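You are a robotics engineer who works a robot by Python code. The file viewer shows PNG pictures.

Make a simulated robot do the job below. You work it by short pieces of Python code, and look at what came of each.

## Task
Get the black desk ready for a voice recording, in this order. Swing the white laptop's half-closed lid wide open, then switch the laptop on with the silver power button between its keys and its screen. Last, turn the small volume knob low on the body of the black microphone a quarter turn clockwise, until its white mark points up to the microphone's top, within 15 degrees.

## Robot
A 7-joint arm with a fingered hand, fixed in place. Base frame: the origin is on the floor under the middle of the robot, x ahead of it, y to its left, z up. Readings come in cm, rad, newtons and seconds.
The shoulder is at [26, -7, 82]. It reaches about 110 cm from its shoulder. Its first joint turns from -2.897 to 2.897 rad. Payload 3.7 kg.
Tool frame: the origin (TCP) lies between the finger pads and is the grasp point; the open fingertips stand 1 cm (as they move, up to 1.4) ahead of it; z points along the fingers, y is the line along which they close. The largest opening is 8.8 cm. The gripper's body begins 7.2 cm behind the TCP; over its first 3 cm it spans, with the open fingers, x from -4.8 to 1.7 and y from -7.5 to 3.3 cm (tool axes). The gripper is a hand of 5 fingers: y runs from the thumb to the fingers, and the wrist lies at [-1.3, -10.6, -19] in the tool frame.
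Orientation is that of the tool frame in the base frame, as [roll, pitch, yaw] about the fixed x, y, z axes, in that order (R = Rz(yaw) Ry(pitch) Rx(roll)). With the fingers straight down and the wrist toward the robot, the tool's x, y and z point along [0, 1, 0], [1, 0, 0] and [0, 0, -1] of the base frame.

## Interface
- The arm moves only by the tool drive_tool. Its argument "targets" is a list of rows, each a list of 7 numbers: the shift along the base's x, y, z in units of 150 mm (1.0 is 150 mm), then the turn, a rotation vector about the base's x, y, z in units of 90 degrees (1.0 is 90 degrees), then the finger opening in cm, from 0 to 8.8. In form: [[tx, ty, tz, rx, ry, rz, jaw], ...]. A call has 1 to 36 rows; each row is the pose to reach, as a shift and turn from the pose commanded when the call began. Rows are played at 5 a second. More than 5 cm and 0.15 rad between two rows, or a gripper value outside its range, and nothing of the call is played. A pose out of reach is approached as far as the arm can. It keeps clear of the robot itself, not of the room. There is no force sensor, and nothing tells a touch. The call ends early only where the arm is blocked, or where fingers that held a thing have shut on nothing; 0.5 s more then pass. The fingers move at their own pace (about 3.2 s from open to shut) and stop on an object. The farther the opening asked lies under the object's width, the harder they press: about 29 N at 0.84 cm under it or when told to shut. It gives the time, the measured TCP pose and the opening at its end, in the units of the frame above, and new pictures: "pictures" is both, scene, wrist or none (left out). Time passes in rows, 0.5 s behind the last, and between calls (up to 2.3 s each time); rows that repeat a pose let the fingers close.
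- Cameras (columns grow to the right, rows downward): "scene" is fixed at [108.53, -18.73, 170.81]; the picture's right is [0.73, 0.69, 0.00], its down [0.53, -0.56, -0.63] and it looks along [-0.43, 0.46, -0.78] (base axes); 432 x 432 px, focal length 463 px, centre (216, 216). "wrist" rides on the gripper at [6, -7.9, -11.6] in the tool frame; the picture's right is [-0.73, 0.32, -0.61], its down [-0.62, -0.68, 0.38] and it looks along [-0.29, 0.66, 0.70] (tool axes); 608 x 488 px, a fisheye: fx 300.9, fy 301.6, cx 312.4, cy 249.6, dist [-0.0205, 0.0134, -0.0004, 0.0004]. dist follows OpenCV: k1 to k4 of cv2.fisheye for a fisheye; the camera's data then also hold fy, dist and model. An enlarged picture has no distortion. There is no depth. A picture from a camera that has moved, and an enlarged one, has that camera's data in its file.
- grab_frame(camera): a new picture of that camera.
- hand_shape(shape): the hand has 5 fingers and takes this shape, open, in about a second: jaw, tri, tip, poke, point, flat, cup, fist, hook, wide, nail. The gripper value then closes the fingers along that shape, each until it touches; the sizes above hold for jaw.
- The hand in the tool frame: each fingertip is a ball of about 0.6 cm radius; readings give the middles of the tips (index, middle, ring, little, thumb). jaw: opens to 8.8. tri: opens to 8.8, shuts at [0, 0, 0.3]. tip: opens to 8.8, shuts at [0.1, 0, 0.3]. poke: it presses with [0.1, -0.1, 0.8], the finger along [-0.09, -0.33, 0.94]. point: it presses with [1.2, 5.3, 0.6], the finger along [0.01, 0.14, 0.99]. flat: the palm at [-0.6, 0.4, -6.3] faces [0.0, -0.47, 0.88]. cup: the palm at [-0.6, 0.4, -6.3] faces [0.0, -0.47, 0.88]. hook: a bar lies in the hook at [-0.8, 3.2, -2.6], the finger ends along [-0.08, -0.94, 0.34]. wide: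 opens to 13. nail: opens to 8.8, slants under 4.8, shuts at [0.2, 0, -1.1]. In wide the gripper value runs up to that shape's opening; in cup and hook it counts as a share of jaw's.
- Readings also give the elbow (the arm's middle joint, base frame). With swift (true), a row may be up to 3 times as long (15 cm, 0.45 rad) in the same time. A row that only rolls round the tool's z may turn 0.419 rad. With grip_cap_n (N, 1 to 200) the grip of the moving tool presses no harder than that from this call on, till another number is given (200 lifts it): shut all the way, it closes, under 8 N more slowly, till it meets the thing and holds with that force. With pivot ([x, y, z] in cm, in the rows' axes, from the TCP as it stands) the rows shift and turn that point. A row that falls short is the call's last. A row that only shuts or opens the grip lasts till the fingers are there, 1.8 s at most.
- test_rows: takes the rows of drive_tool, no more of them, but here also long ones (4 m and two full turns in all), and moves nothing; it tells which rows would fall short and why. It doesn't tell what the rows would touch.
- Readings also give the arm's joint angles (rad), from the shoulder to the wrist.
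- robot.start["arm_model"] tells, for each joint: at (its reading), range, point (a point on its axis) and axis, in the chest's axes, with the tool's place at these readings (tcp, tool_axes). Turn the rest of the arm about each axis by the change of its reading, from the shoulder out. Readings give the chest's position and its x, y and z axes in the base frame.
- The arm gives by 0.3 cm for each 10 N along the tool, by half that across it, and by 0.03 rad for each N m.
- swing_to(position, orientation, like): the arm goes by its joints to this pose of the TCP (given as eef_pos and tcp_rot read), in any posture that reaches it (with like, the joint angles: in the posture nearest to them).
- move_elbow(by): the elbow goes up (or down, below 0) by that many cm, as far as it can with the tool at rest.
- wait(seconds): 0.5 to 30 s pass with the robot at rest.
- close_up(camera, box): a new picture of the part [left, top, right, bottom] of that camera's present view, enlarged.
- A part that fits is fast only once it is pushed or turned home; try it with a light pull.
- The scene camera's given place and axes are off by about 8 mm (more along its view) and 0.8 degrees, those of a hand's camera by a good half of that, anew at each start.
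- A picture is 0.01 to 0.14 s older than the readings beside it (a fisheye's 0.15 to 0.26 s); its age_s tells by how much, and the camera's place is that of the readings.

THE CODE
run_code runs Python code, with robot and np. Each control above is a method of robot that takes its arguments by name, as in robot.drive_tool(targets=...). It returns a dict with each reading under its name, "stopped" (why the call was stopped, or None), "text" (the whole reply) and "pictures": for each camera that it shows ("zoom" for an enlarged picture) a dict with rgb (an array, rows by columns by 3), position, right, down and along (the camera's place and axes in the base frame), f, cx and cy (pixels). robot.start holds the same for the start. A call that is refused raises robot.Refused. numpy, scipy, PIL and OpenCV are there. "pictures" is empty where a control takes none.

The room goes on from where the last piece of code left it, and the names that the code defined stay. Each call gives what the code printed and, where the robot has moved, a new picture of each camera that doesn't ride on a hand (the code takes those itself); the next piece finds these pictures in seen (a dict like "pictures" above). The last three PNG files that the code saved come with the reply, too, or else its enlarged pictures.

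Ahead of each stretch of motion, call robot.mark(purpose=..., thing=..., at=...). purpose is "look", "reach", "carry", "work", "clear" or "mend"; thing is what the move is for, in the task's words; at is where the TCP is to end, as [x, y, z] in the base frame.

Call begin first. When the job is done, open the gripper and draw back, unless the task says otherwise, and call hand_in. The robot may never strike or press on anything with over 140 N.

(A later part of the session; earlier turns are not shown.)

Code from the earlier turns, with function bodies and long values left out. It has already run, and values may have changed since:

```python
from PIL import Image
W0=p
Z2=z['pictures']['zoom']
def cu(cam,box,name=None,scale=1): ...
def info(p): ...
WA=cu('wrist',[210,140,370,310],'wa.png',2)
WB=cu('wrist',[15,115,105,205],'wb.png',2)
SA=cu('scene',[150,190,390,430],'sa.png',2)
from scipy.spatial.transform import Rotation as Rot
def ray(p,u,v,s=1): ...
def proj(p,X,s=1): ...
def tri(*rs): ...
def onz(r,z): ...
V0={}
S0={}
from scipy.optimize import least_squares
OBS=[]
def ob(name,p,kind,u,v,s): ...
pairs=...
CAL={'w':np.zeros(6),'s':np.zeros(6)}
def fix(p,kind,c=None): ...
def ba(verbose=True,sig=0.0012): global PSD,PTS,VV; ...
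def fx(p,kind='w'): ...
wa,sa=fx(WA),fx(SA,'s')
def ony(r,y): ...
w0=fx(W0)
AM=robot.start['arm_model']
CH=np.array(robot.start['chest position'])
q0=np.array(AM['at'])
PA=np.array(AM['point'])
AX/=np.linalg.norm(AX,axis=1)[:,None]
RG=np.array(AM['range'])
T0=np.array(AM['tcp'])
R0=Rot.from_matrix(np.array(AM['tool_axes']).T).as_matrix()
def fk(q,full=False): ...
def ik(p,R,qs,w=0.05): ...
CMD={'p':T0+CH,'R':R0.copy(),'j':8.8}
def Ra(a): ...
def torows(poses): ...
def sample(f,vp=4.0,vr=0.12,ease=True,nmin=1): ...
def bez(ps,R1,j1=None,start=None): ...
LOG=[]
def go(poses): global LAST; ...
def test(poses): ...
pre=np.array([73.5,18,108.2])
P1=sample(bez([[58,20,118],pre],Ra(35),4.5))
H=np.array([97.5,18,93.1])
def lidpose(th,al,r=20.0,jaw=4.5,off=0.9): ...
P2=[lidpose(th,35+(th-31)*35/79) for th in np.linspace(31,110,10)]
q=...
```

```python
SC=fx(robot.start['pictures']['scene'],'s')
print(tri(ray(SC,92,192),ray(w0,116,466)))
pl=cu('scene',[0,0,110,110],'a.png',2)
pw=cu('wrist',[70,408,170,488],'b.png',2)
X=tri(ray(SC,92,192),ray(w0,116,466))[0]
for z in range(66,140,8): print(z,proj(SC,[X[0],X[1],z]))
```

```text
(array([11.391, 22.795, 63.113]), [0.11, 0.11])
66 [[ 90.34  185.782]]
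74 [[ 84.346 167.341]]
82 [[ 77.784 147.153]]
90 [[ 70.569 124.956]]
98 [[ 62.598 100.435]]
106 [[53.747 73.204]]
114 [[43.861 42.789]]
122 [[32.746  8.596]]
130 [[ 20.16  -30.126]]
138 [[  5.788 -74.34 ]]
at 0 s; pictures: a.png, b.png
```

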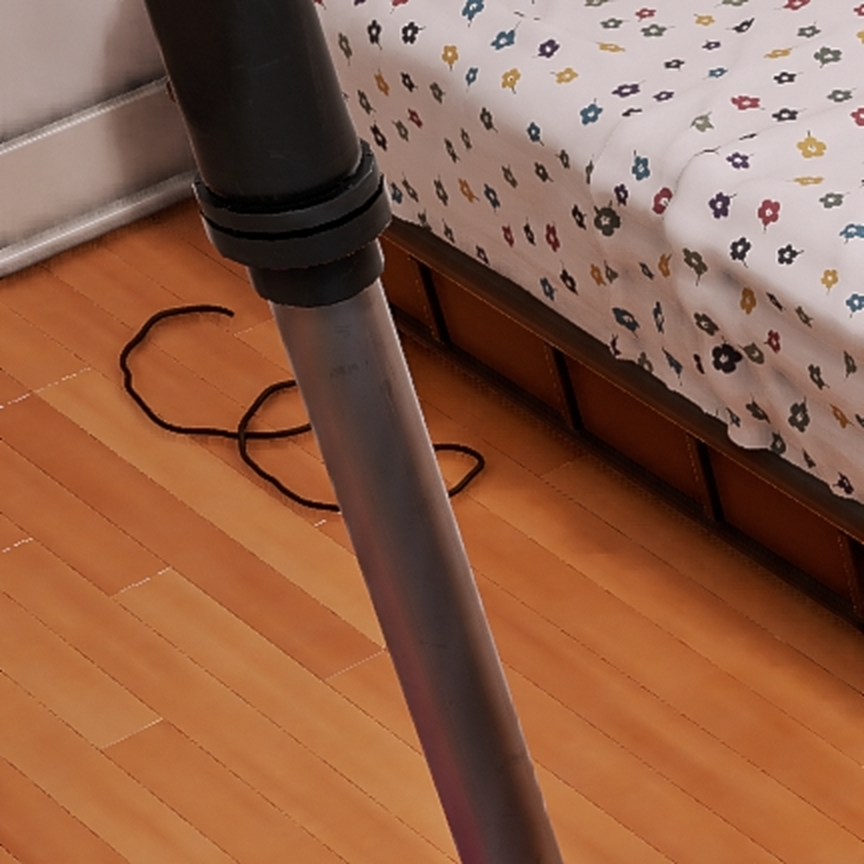

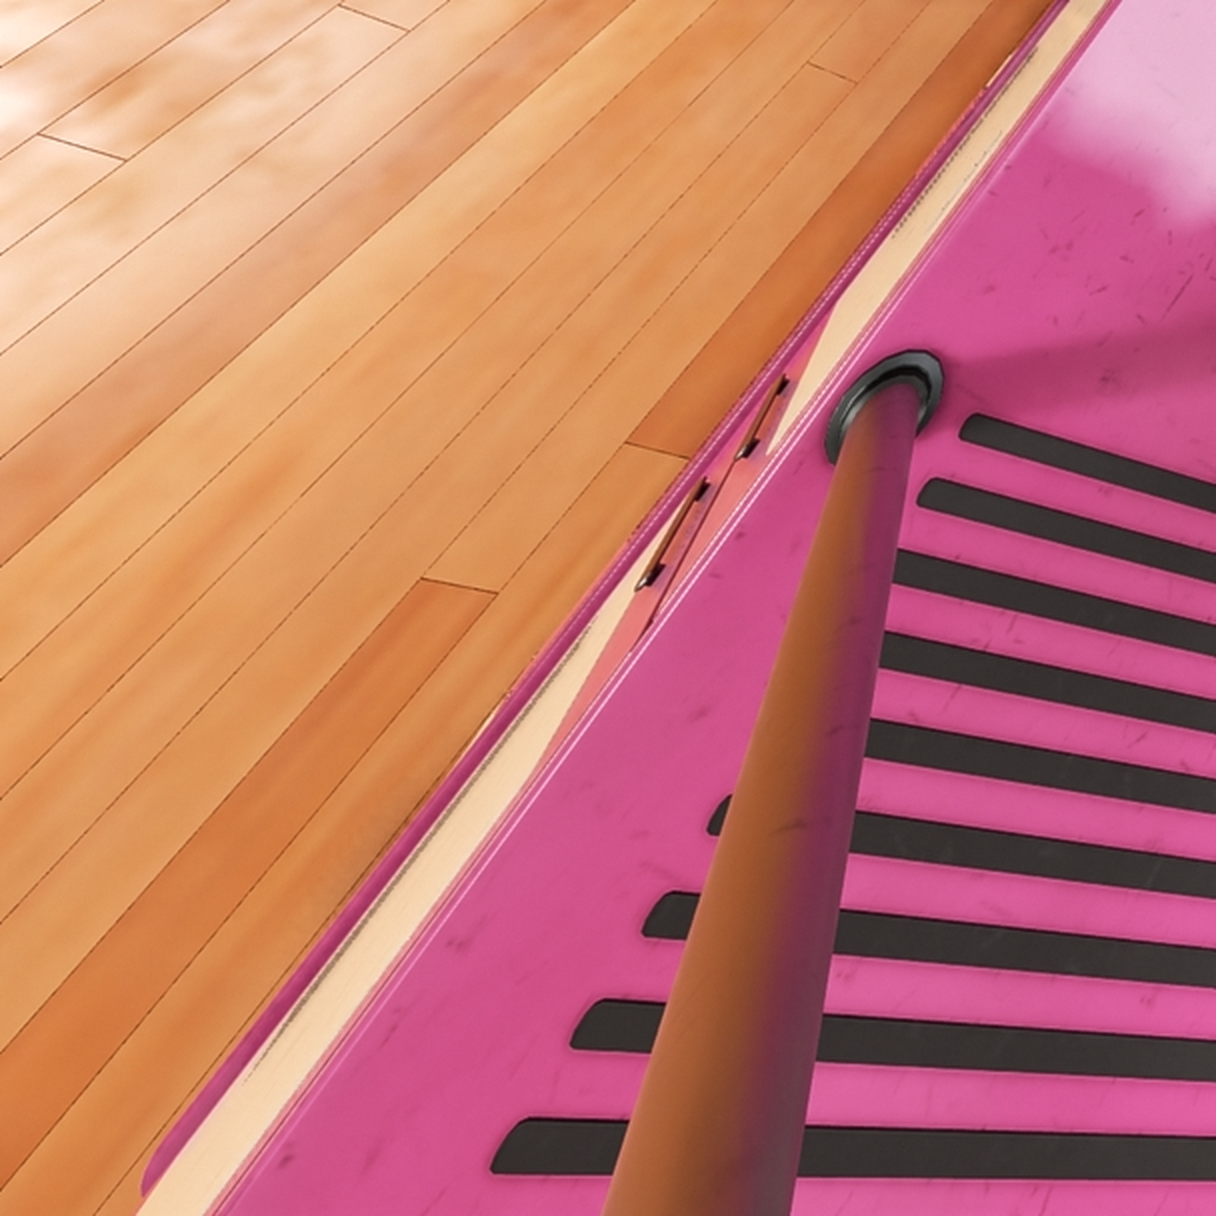

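```python
r=robot.test_rows(targets=torows(P1)); print({k:v for k,v in r.items() if k!='pictures'})
POLE=np.array([11.4,22.8])
def poleclear(q):
    p,R,js=fk(q,True); pts=[js[1],js[3],js[5],p]
    A=np.vstack([np.linspace(a,b,20) for a,b in zip(pts,pts[1:])])
    d=np.linalg.norm(A[:,:2]-POLE,axis=1); i=d.argmin(); return round(d[i],1),round(A[i,2])
pre=np.array([70.5,18,110.2])
for q3 in(0,0.3,0.6,0.9):
    def f(q):
        a,b=fk(q); return np.r_[a-pre,30*Rot.from_matrix(b@Ra(40).T).as_rotvec(),10*(q[2]-q3)]
    q=least_squares(f,[-0.7+q3,-0.2,q3,2.2,0,-0.3,0]).x
    print(q3,q,fk(q,True)[2][3],[poleclear(q0+(q-q0)*s) for s in np.linspace(0,1,5)])
    print(np.array([fk(q0+(q-q0)*s)[0] for s in np.linspace(0,1,5)]).round(1).tolist())
```

```text
{'stopped': None, 'text': 'every row is in reach\nfingertips at the last pose, as now bent (base frame): [[76.4, 18.5, 112.1], [76.6, 17.1, 112.1], [76.3, 15.7, 112.3], [74.9, 14.4, 113.1], [70.7, 18.0, 104.1]]', 'every row is in reach': '', 'fingertips at the last pose, as now bent (base frame)': [[76.4, 18.5, 112.1], [76.6, 17.1, 112.1], [76.3, 15.7, 112.3], [74.9, 14.4, 113.1], [70.7, 18.0, 104.1]]}
0 [-0.798 -0.218  0.     2.237  1.229 -0.861 -1.017] [ 21.84  -11.258 128.412] [(np.float64(9.5), 138), (np.float64(17.8), 137), (np.float64(24.6), 132), (np.float64(29.1), 127), (np.float64(31.3), 122)]
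[[38.5, 28.4, 132.5], [46.3, 32.7, 132.6], [55.4, 34.1, 132.1], [65.8, 29.4, 125.0], [70.5, 18.0, 110.2]]
0.3 [-0.439 -0.23   0.3    2.237  1.234 -0.778 -0.977] [ 19.4    -8.715 128.293] [(np.float64(9.5), 138), (np.float64(16.6), 135), (np.float64(22.4), 131), (np.float64(26.5), 127), (np.float64(29.1), 123)]
[[38.5, 28.4, 132.5], [47.0, 33.7, 130.9], [55.8, 35.7, 129.5], [65.7, 30.6, 123.3], [70.5, 18.0, 110.2]]
0.6 [-0.063 -0.276  0.6    2.237  1.233 -0.669 -0.919] [ 16.507  -5.202 127.784] [(np.float64(9.5), 138), (np.float64(15.3), 133), (np.float64(19.8), 130), (np.float64(23.3), 127), (np.float64(26.1), 124)]
[[38.5, 28.4, 132.5], [47.6, 34.6, 129.2], [56.4, 36.9, 126.7], [65.8, 31.5, 121.2], [70.5, 18.0, 110.2]]
0.9 [ 0.396 -0.426  0.9    2.237  1.184 -0.447 -0.761] [ 11.696   2.587 125.511] [(np.float64(9.5), 138), (np.float64(13.2), 131), (np.float64(15.7), 128), (np.float64(17.5), 125), (np.float64(19.0), 124)]
[[38.5, 28.4, 132.5], [47.9, 35.0, 127.1], [56.9, 37.3, 122.8], [65.7, 31.9, 117.9], [70.5, 18.0, 110.2]]
at 0 s; pictures: scene
```

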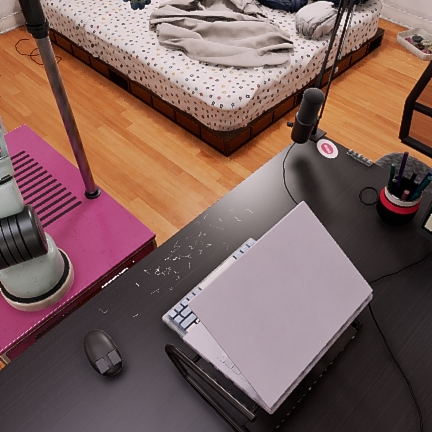

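```python
pre=np.array([73.5,18,108.4])
F1=bez([[58,20,118],pre],Ra(40),4.5)
robot.mark(purpose='reach',thing="white laptop's lid",at=[80.6,18,104.0])
half=sample(lambda s:F1(0.55*s))
go(half)
print(poleclear(np.array(LAST['joint angles'])))
W1=robot.grab_frame(camera='wrist')['pictures']['wrist']
Image.fromarray(W1['rgb']).resize((1216,976),Image.LANCZOS).save('a.png')
```

```text
t: 2.6
eef_pos: [58.61, 21.41, 117.85]
tcp_rot: [2.664, -0.001, 1.574]
width: 6.23
shape: jaw
fingertips: [[0.46, 3.94, 0.3], [-0.85, 3.8, 0.33], [-2.28, 3.88, 0.01], [-3.66, 3.94, -1.18], [-0.01, -3.74, 0.2]]
joint angles: [0.374, -0.66, 0.756, 1.939, -0.054, 0.658, 0.546]
elbow: [2.66, 5.39, 120.73]
joints allow a turn about the tool's z of: [0.175, -3.665]
chest position: [26.11, 0.06, 81.93]
chest axes: [[1.0, 0.0, -0.0006], [0.0, 1.0, -0.0002], [0.0006, 0.0002, 1.0]]
err [-0.122  0.312 -0.172] [0.058 0.175 0.157] stopped None
(np.float64(13.2), 124)
at 3 s; pictures: scene, a.png
```

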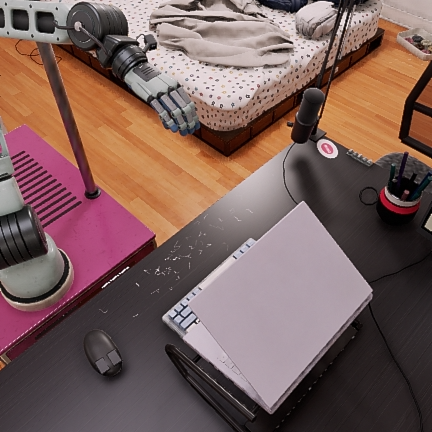

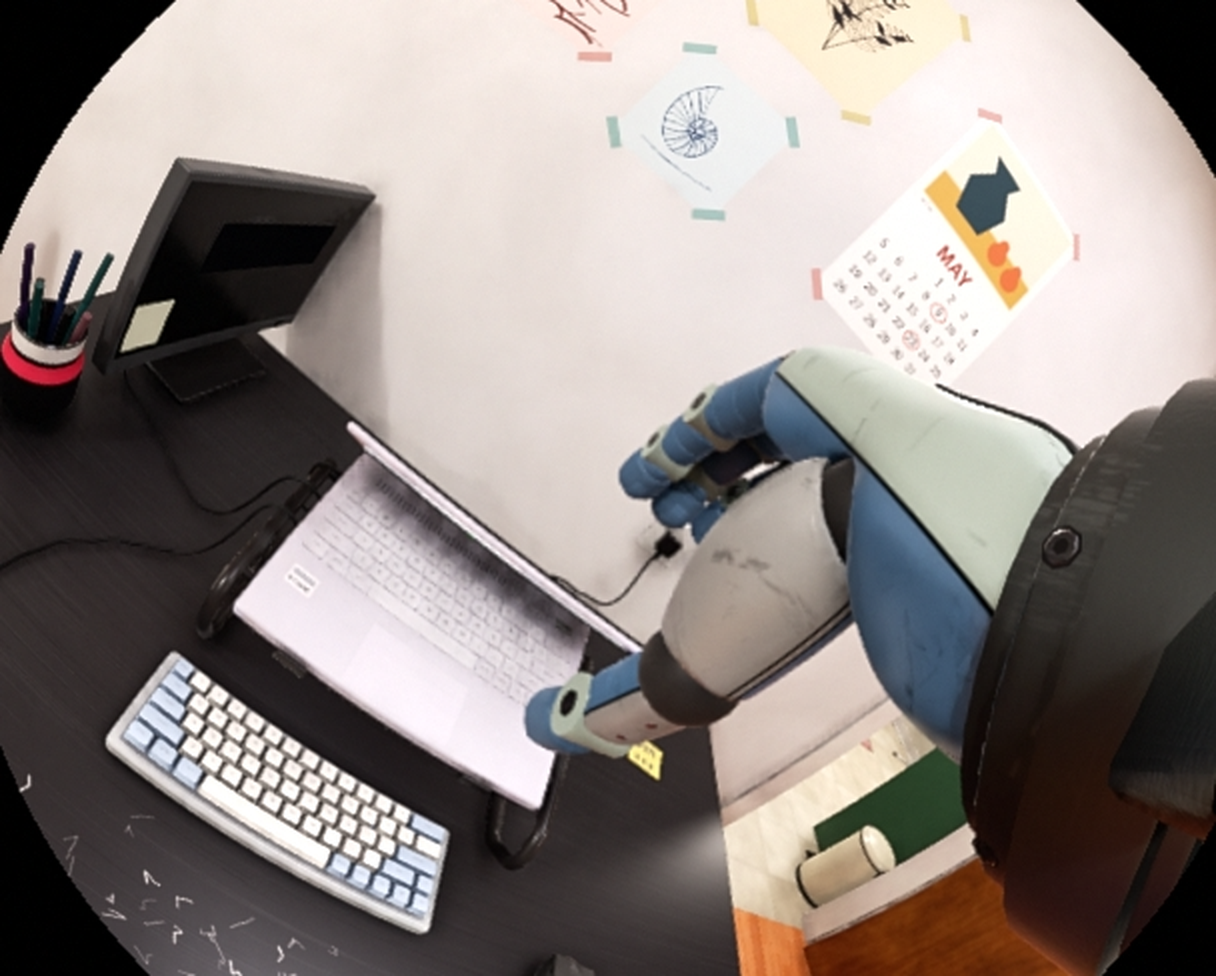

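```python
V1={}
V1['lap']=cu('wrist',[110,200,240,330],'a.png',2)
V1['lapR']=cu('wrist',[200,275,335,410],'b.png',2)
V1['scr']=cu('wrist',[45,360,173,488],'c.png',2)
V1['wall']=cu('wrist',[295,10,475,190])
S1=cu('scene',[130,65,210,145])
print(info(V1['lap']))
```

```text
{'position': array([ 46.33,  27.25, 124.59]), 'right': array([ 0.008, -0.727,  0.687]), 'down': array([-0.427, -0.623, -0.655]), 'along': array([ 0.904, -0.288, -0.316]), 'f': 1041.2, 'cx': 863.7, 'cy': 236.1, 'age_s': 0.165, 'rgb': (608, 608, 3)}
at 3 s; pictures: a.png, b.png, c.png
```

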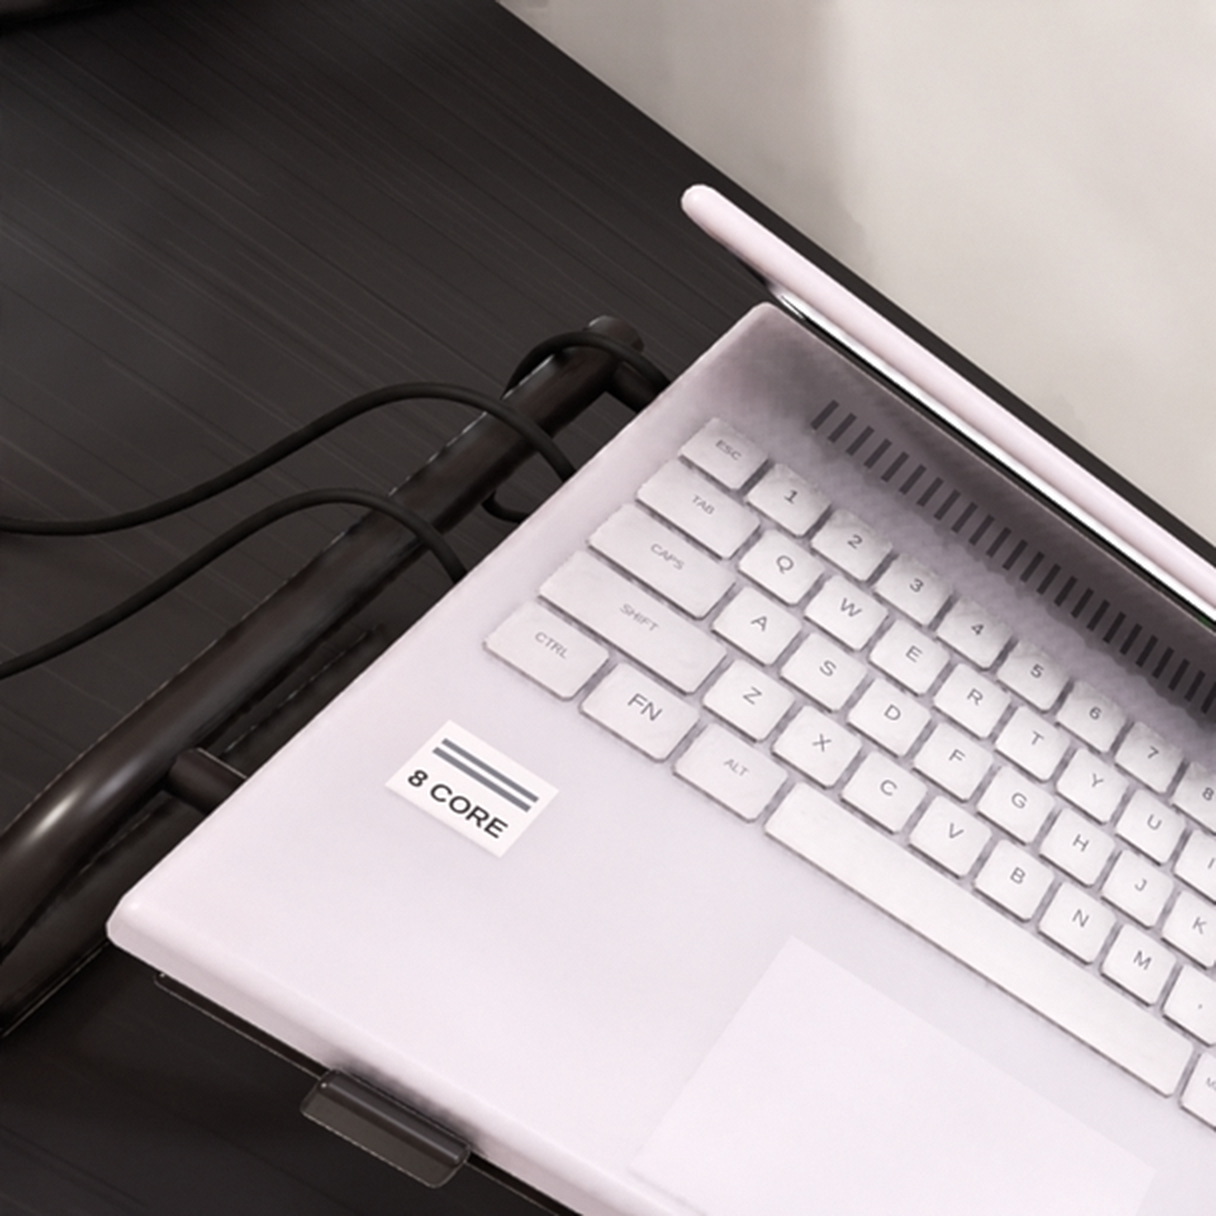

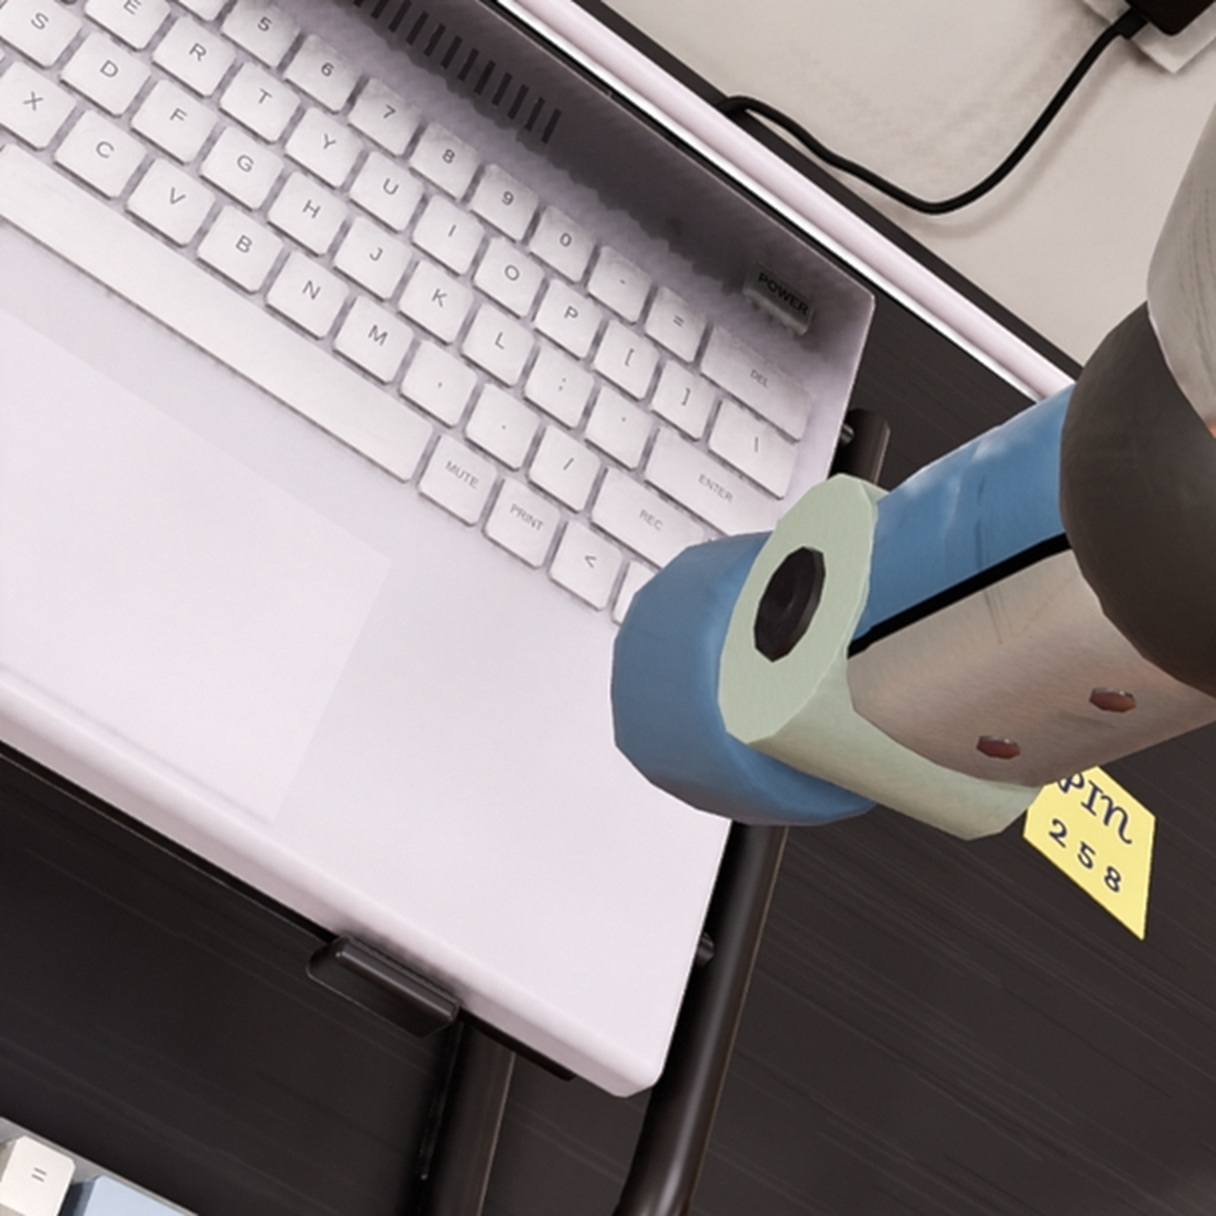

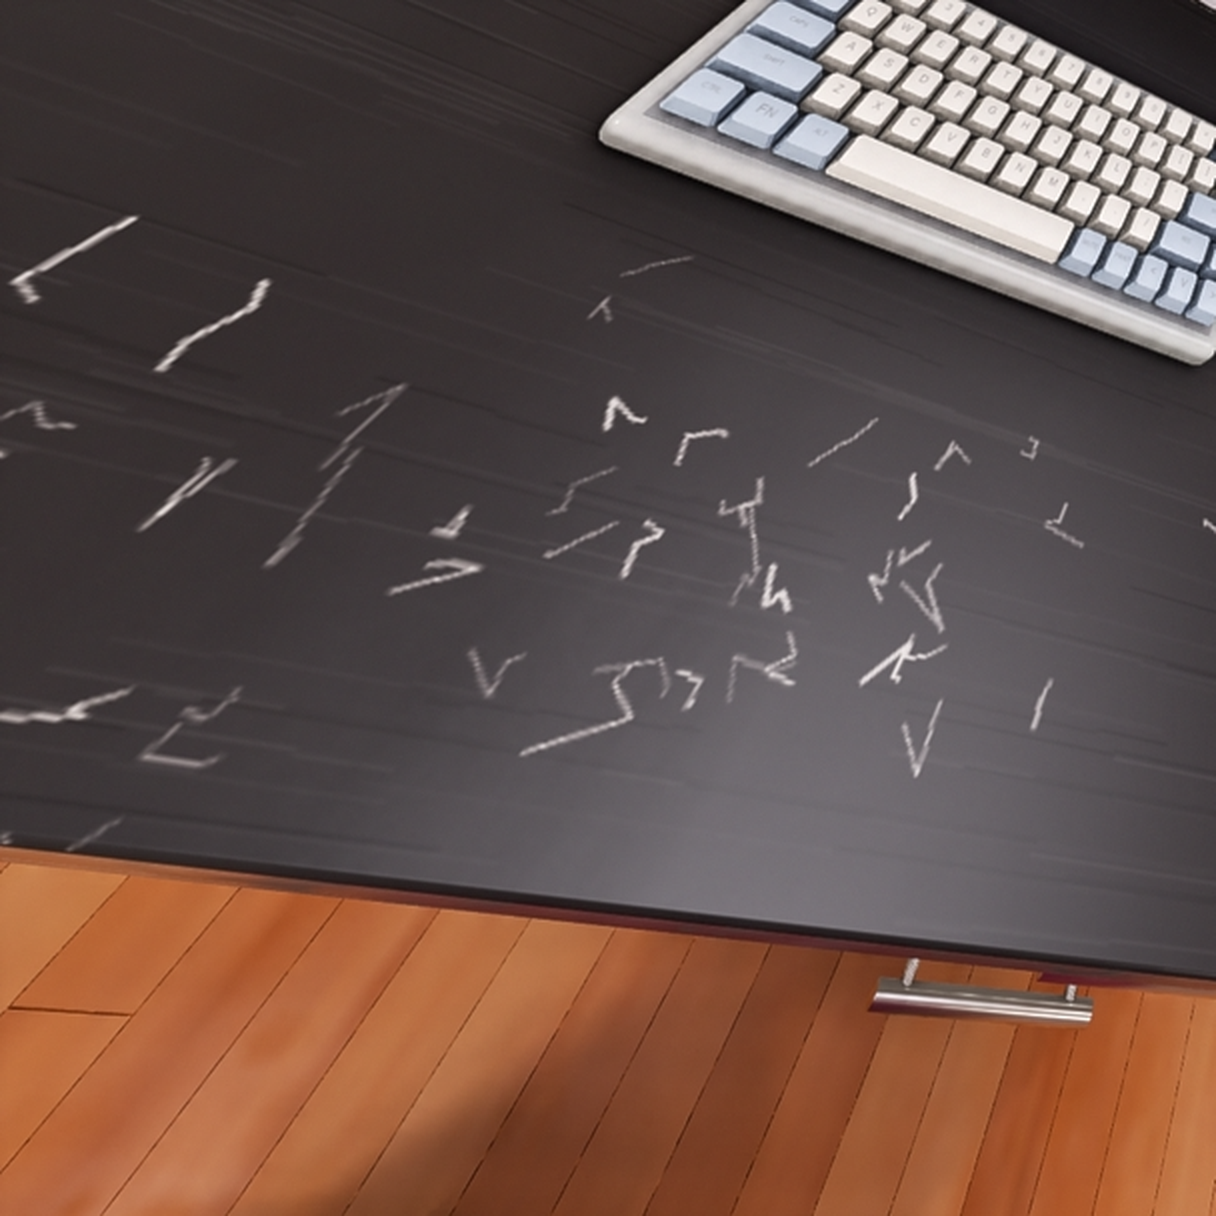

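```python
for n,a in {'d1':(17,283),'d2':(134,218),'d3':(159,370),'d4':(265,281),'d5':(917,775),'d6':(404,385),'d7':(481,568),'d8':(615,398),'d9':(686,437),'d10':(632,718),'d11':(1082,546),'kFN':(767,111),'kCTRL':(711,87),'kALT':(821,131),'kMUTE':(1090,242)}.items(): ob(n,V1['scr'],'w',*a,2)
for n,(a,b) in {'l1':((669,382),(791,496)),'lQ':((660,461),(785,563)),'lZ':((627,606),(751,695)),'lM':((982,919),(1142,960)),'l7':((1016,695),(1153,755)),'lFN':((531,613),(645,709)),'ls1':((368,617),(450,720)),'ls2':((410,755),(500,857)),'lpad':((656,856),(794,936))}.items():
    ob(n,V0['lap'],'w',*a,2); ob(n,V1['lap'],'w',*b,2)
ob('l<',WA,'w',863,776,2); ob('l<',V1['lapR'],'w',590,561,2)
ba()
for n in PTS:
    if n[0]!='d': print(n,PTS[n],PSD[n])
print('lid corner',tri(ray(fx(V0['lap']),621,230,2),ray(fx(V1['lap']),698,201,2),ray(fx(SA,'s'),552,46,2)))
print('hinge outer',tri(ray(fx(V0['lap']),672,116,2),ray(fx(SA,'s'),802,365,2)))
print('base rear',tri(ray(fx(V0['lap']),647,140,2),ray(fx(V1['lap']),765,301,2)))
K=np.array([PTS[n] for n in('l1','lQ','lZ','lM','l7','lFN','l<','l>')]); c=np.polyfit(K[:,0],K[:,2],1); print('tilt',np.degrees(np.arctan(c[0])))
def onplane(r,P,n):
    o,d=r; return o+d*((P-o)@n)/(d@n)
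nb=np.array([-c[0],0,1]);nb/=np.linalg.norm(nb)
print('power',onplane(ray(fx(V1['lapR']),783,293,2),K.mean(0),nb))
qc=np.array(LAST['joint angles'])
def ikq3(p,R,q3,qs):
    def f(q):
        a,b=fk(q); return np.r_[a-p,30*Rot.from_matrix(b@R.T).as_rotvec(),10*(q[2]-q3)]
    return least_squares(f,qs).x
for yaw in(0,15,25):
    Rg=Ra(40)@Rot.from_euler('y',yaw,degrees=True).as_matrix()
    q=qc
    out=[]
    for p,R,j in sample(bez([[66,19,113],[73.5,18,108.4],[80.6,18,104]],Rg,4.5)):
        q,e=ik(p,R,q); out.append(float(poleclear(q)[0]))
    print(yaw,Rg[:,2],q,fk(q,True)[2][3],out)
```

```text
w [-0.021 -0.025 -0.034] [-0.087  0.111  0.29 ] sd [0.286 0.275 0.26 ] [0.213 0.212 0.25 ]
s [-0.164  0.038 -0.028] [-0.038 -1.174 -0.264] desk 75.69810866601638 0.5536563724466373
rms 0.28059162240256963 bad []
kALT [67.375 28.916 79.031] [0.371 0.351 0.543]
kCTRL [67.287 33.644 78.937] [0.374 0.358 0.547]
kFN [67.305 31.244 78.952] [0.372 0.354 0.545]
kMUTE [67.616 15.111 79.027] [0.367 0.358 0.538]
l1 [93.167 28.891 91.645] [0.88  0.348 0.792]
l7 [93.585 17.593 91.353] [1.215 0.445 1.014]
l< [85.436  8.638 90.4  ] [1.525 0.795 1.438]
l> [85.639  4.843 90.259] [0.37  0.357 0.484]
lFN [86.193 28.148 89.718] [0.868 0.343 0.877]
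lM [87.738 15.39  90.4  ] [1.454 0.559 1.316]
lQ [91.239 27.947 91.323] [0.892 0.346 0.819]
lZ [87.641 26.58  90.48 ] [0.924 0.346 0.89 ]
lpad [83.627 22.601 89.018] [1.172 0.386 1.2  ]
ls1 [83.068 30.901 89.427] [0.738 0.342 0.809]
ls2 [81.256 28.364 88.871] [0.81  0.339 0.907]
mictop [55.536 70.562 96.71 ] [0.599 0.857 0.954]
lid corner (array([ 79.764,  32.544, 104.771]), [0.03, 0.02, 0.01])
hinge outer (array([97.952, 32.69 , 93.712]), [0.05, 0.05])
base rear (array([98.291, 32.749, 92.515]), [0.05, 0.05])
tilt 10.333970698462908
power [96.442  5.608 92.085]
0 [ 0.766  0.    -0.643] [ 1.209 -0.721  1.337  2.178  0.024 -0.331  0.676] [ 19.208  22.586 117.652] [13.3, 13.2, 12.6, 11.3, 9.2, 6.5, 5.4, 6.7, 7.8]
15 [ 0.74   0.259 -0.621] [ 1.134 -0.394  1.385  2.232  0.023 -0.541  0.535] [ 22.481  10.36  125.334] [13.6, 14.1, 14.6, 14.8, 14.5, 14.0, 14.5, 15.8, 16.7]
25 [ 0.694  0.423 -0.583] [ 0.698 -0.049  1.094  2.254  0.085 -0.656  0.251] [ 28.144  -3.889 128.655] [13.8, 14.7, 16.1, 17.3, 18.5, 19.9, 23.5, 28.3, 31.5]
at 3 s; pictures: none, as the robot has not moved
```

```python
H=np.array([97.8,17.8,93.4])
YW=Rot.from_euler('y',25,degrees=True).as_matrix()
def lidpose(th,al,r=20.0,jaw=4.5,off=0.9):
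    t=np.radians(th);u=np.array([-np.cos(t),0,np.sin(t)]);n=np.array([np.sin(t),0,np.cos(t)])
    R=Ra(al)@YW; thumb=H+r*u-off*n
    return thumb-R@np.array([0,-(jaw/2+0.6),0.3]),R,jaw
g,Rg,_=lidpose(32,33,off=2.6)
print(g)
F=bez([g-Rg[:,2]*14,g-Rg[:,2]*7,g],Rg,4.5)
def F2(s):
    p,_,_=F(s); _,R,j=F(min(1,s/0.8)); return p,R,j
P=sample(F2,vp=3.5)
q=qc
for p,R,j in P:
    q,e=ik(p,R,q); print(p,round(j,1),q,poleclear(q))
test(P)
go(P)
W2=robot.grab_frame(camera='wrist')['pictures']['wrist']
Image.fromarray(W2['rgb']).resize((1216,976),Image.LANCZOS).save('a.png')
S2=cu('scene',[150,170,390,410],'b.png',2)
```

```text
[ 80.785  17.673 104.332]
[ 59.481  20.495 117.576] 6.4 [ 0.368 -0.653  0.739  1.965 -0.055  0.613  0.538] (np.float64(13.9), 124)
[ 61.006  19.338 116.667] 6.3 [ 0.358 -0.638  0.715  2.013 -0.055  0.519  0.528] (np.float64(14.9), 123)
[ 63.367  17.75  115.25 ] 6.1 [ 0.346 -0.608  0.683  2.084 -0.056  0.368  0.514] (np.float64(16.6), 123)
[ 65.829  16.399 113.761] 5.9 [ 0.339 -0.567  0.657  2.15  -0.059  0.201  0.504] (np.float64(18.2), 123)
[ 68.397  15.383 112.192] 5.6 [ 0.342 -0.513  0.643  2.212 -0.065  0.015  0.497] (np.float64(19.6), 124)
[ 71.056  14.832 110.547] 5.3 [ 0.365 -0.443  0.654  2.266 -0.068 -0.194  0.49 ] (np.float64(20.9), 125)
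[ 73.674  14.862 108.904] 5.0 [ 0.409 -0.354  0.698  2.307 -0.05  -0.416  0.46 ] (np.float64(22.4), 127)
[ 76.047  15.412 107.394] 4.7 [ 0.442 -0.24   0.754  2.33  -0.016 -0.631  0.395] (np.float64(25.2), 128)
[ 78.351  16.374 105.91 ] 4.5 [ 0.444 -0.111  0.803  2.325  0.026 -0.786  0.293] (np.float64(29.5), 129)
[ 79.979  17.227 104.855] 4.5 [ 0.43  -0.033  0.829  2.299  0.075 -0.817  0.2  ] (np.float64(32.4), 129)
[ 80.785  17.673 104.332] 4.5 [ 0.42   0.006  0.838  2.286  0.097 -0.832  0.156] (np.float64(33.2), 82)
every row is in reach
fingertips at the last pose, as now bent (base frame): [[82.9, 18.2, 107.5], [83.4, 17.0, 107.2], [83.7, 15.6, 107.1], [83.3, 13.9, 107.5], [78.8, 17.7, 101.1]]
t: 5.2
eef_pos: [80.86, 17.58, 104.13]
tcp_rot: [2.102, -0.231, 1.946]
width: 4.43
shape: jaw
fingertips: [[0.52, 2.8, 0.3], [-0.85, 2.93, 0.33], [-2.19, 2.86, 0.09], [-3.58, 3.02, -0.96], [0.02, -2.89, 0.12]]
joint angles: [0.443, 0.009, 0.864, 2.286, 0.098, -0.838, 0.152]
elbow: [30.29, -5.74, 128.89]
joints allow a turn about the tool's z of: [5.76, -2.967]
chest position: [26.13, 0.03, 81.92]
chest axes: [[1.0, -0.0001, -0.001], [0.0001, 1.0, 0.0001], [0.001, -0.0001, 1.0]]
err [ 0.075 -0.093 -0.202] [-0.051 -0.066  0.128] stopped None
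at 5 s; pictures: scene, a.png, b.png
```

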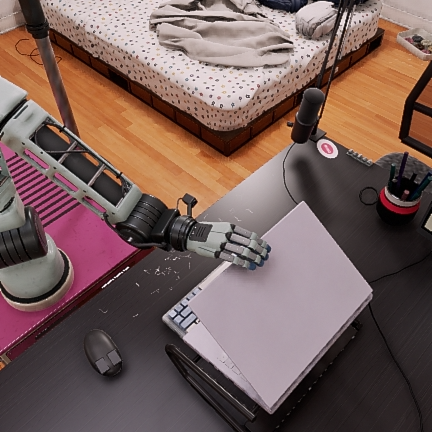

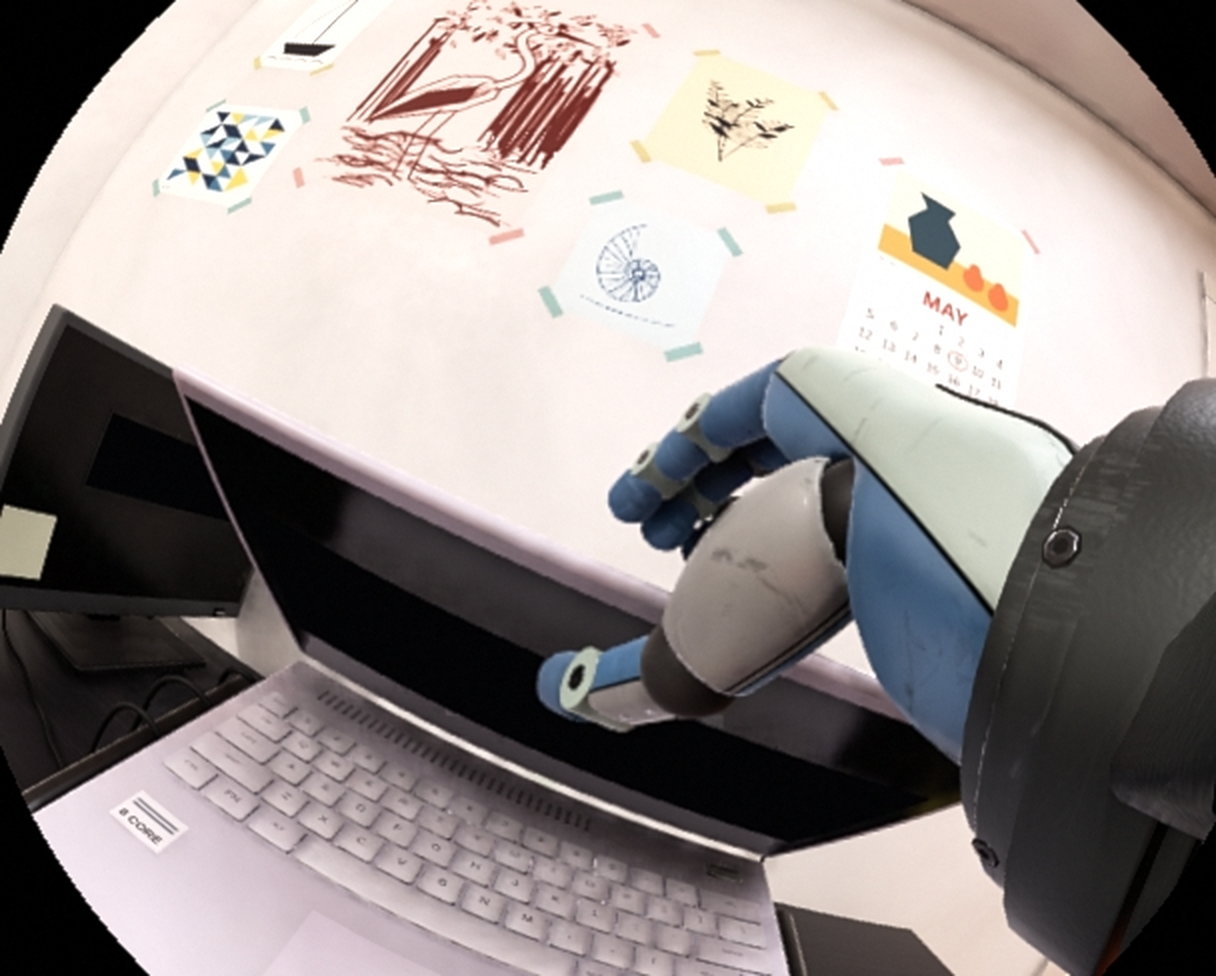

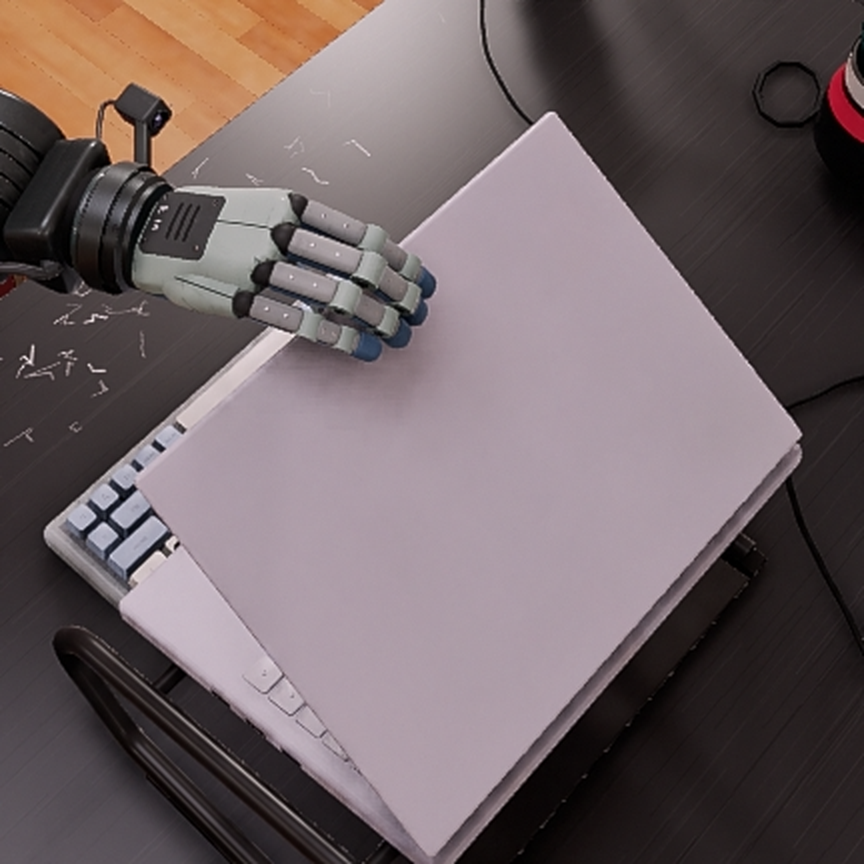

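```python
V2={}
V2['lap']=cu('wrist',[45,318,205,478],'a.png',2)
V2['lapR']=cu('wrist',[235,328,395,488],'b.png',2)
V2['cor']=cu('wrist',[50,150,150,250],'c.png',2)
V2['wall']=cu('wrist',[230,10,430,210])
S2h=cu('scene',[205,205,285,285])
```

```text
at 5 s; pictures: a.png, b.png, c.png
```

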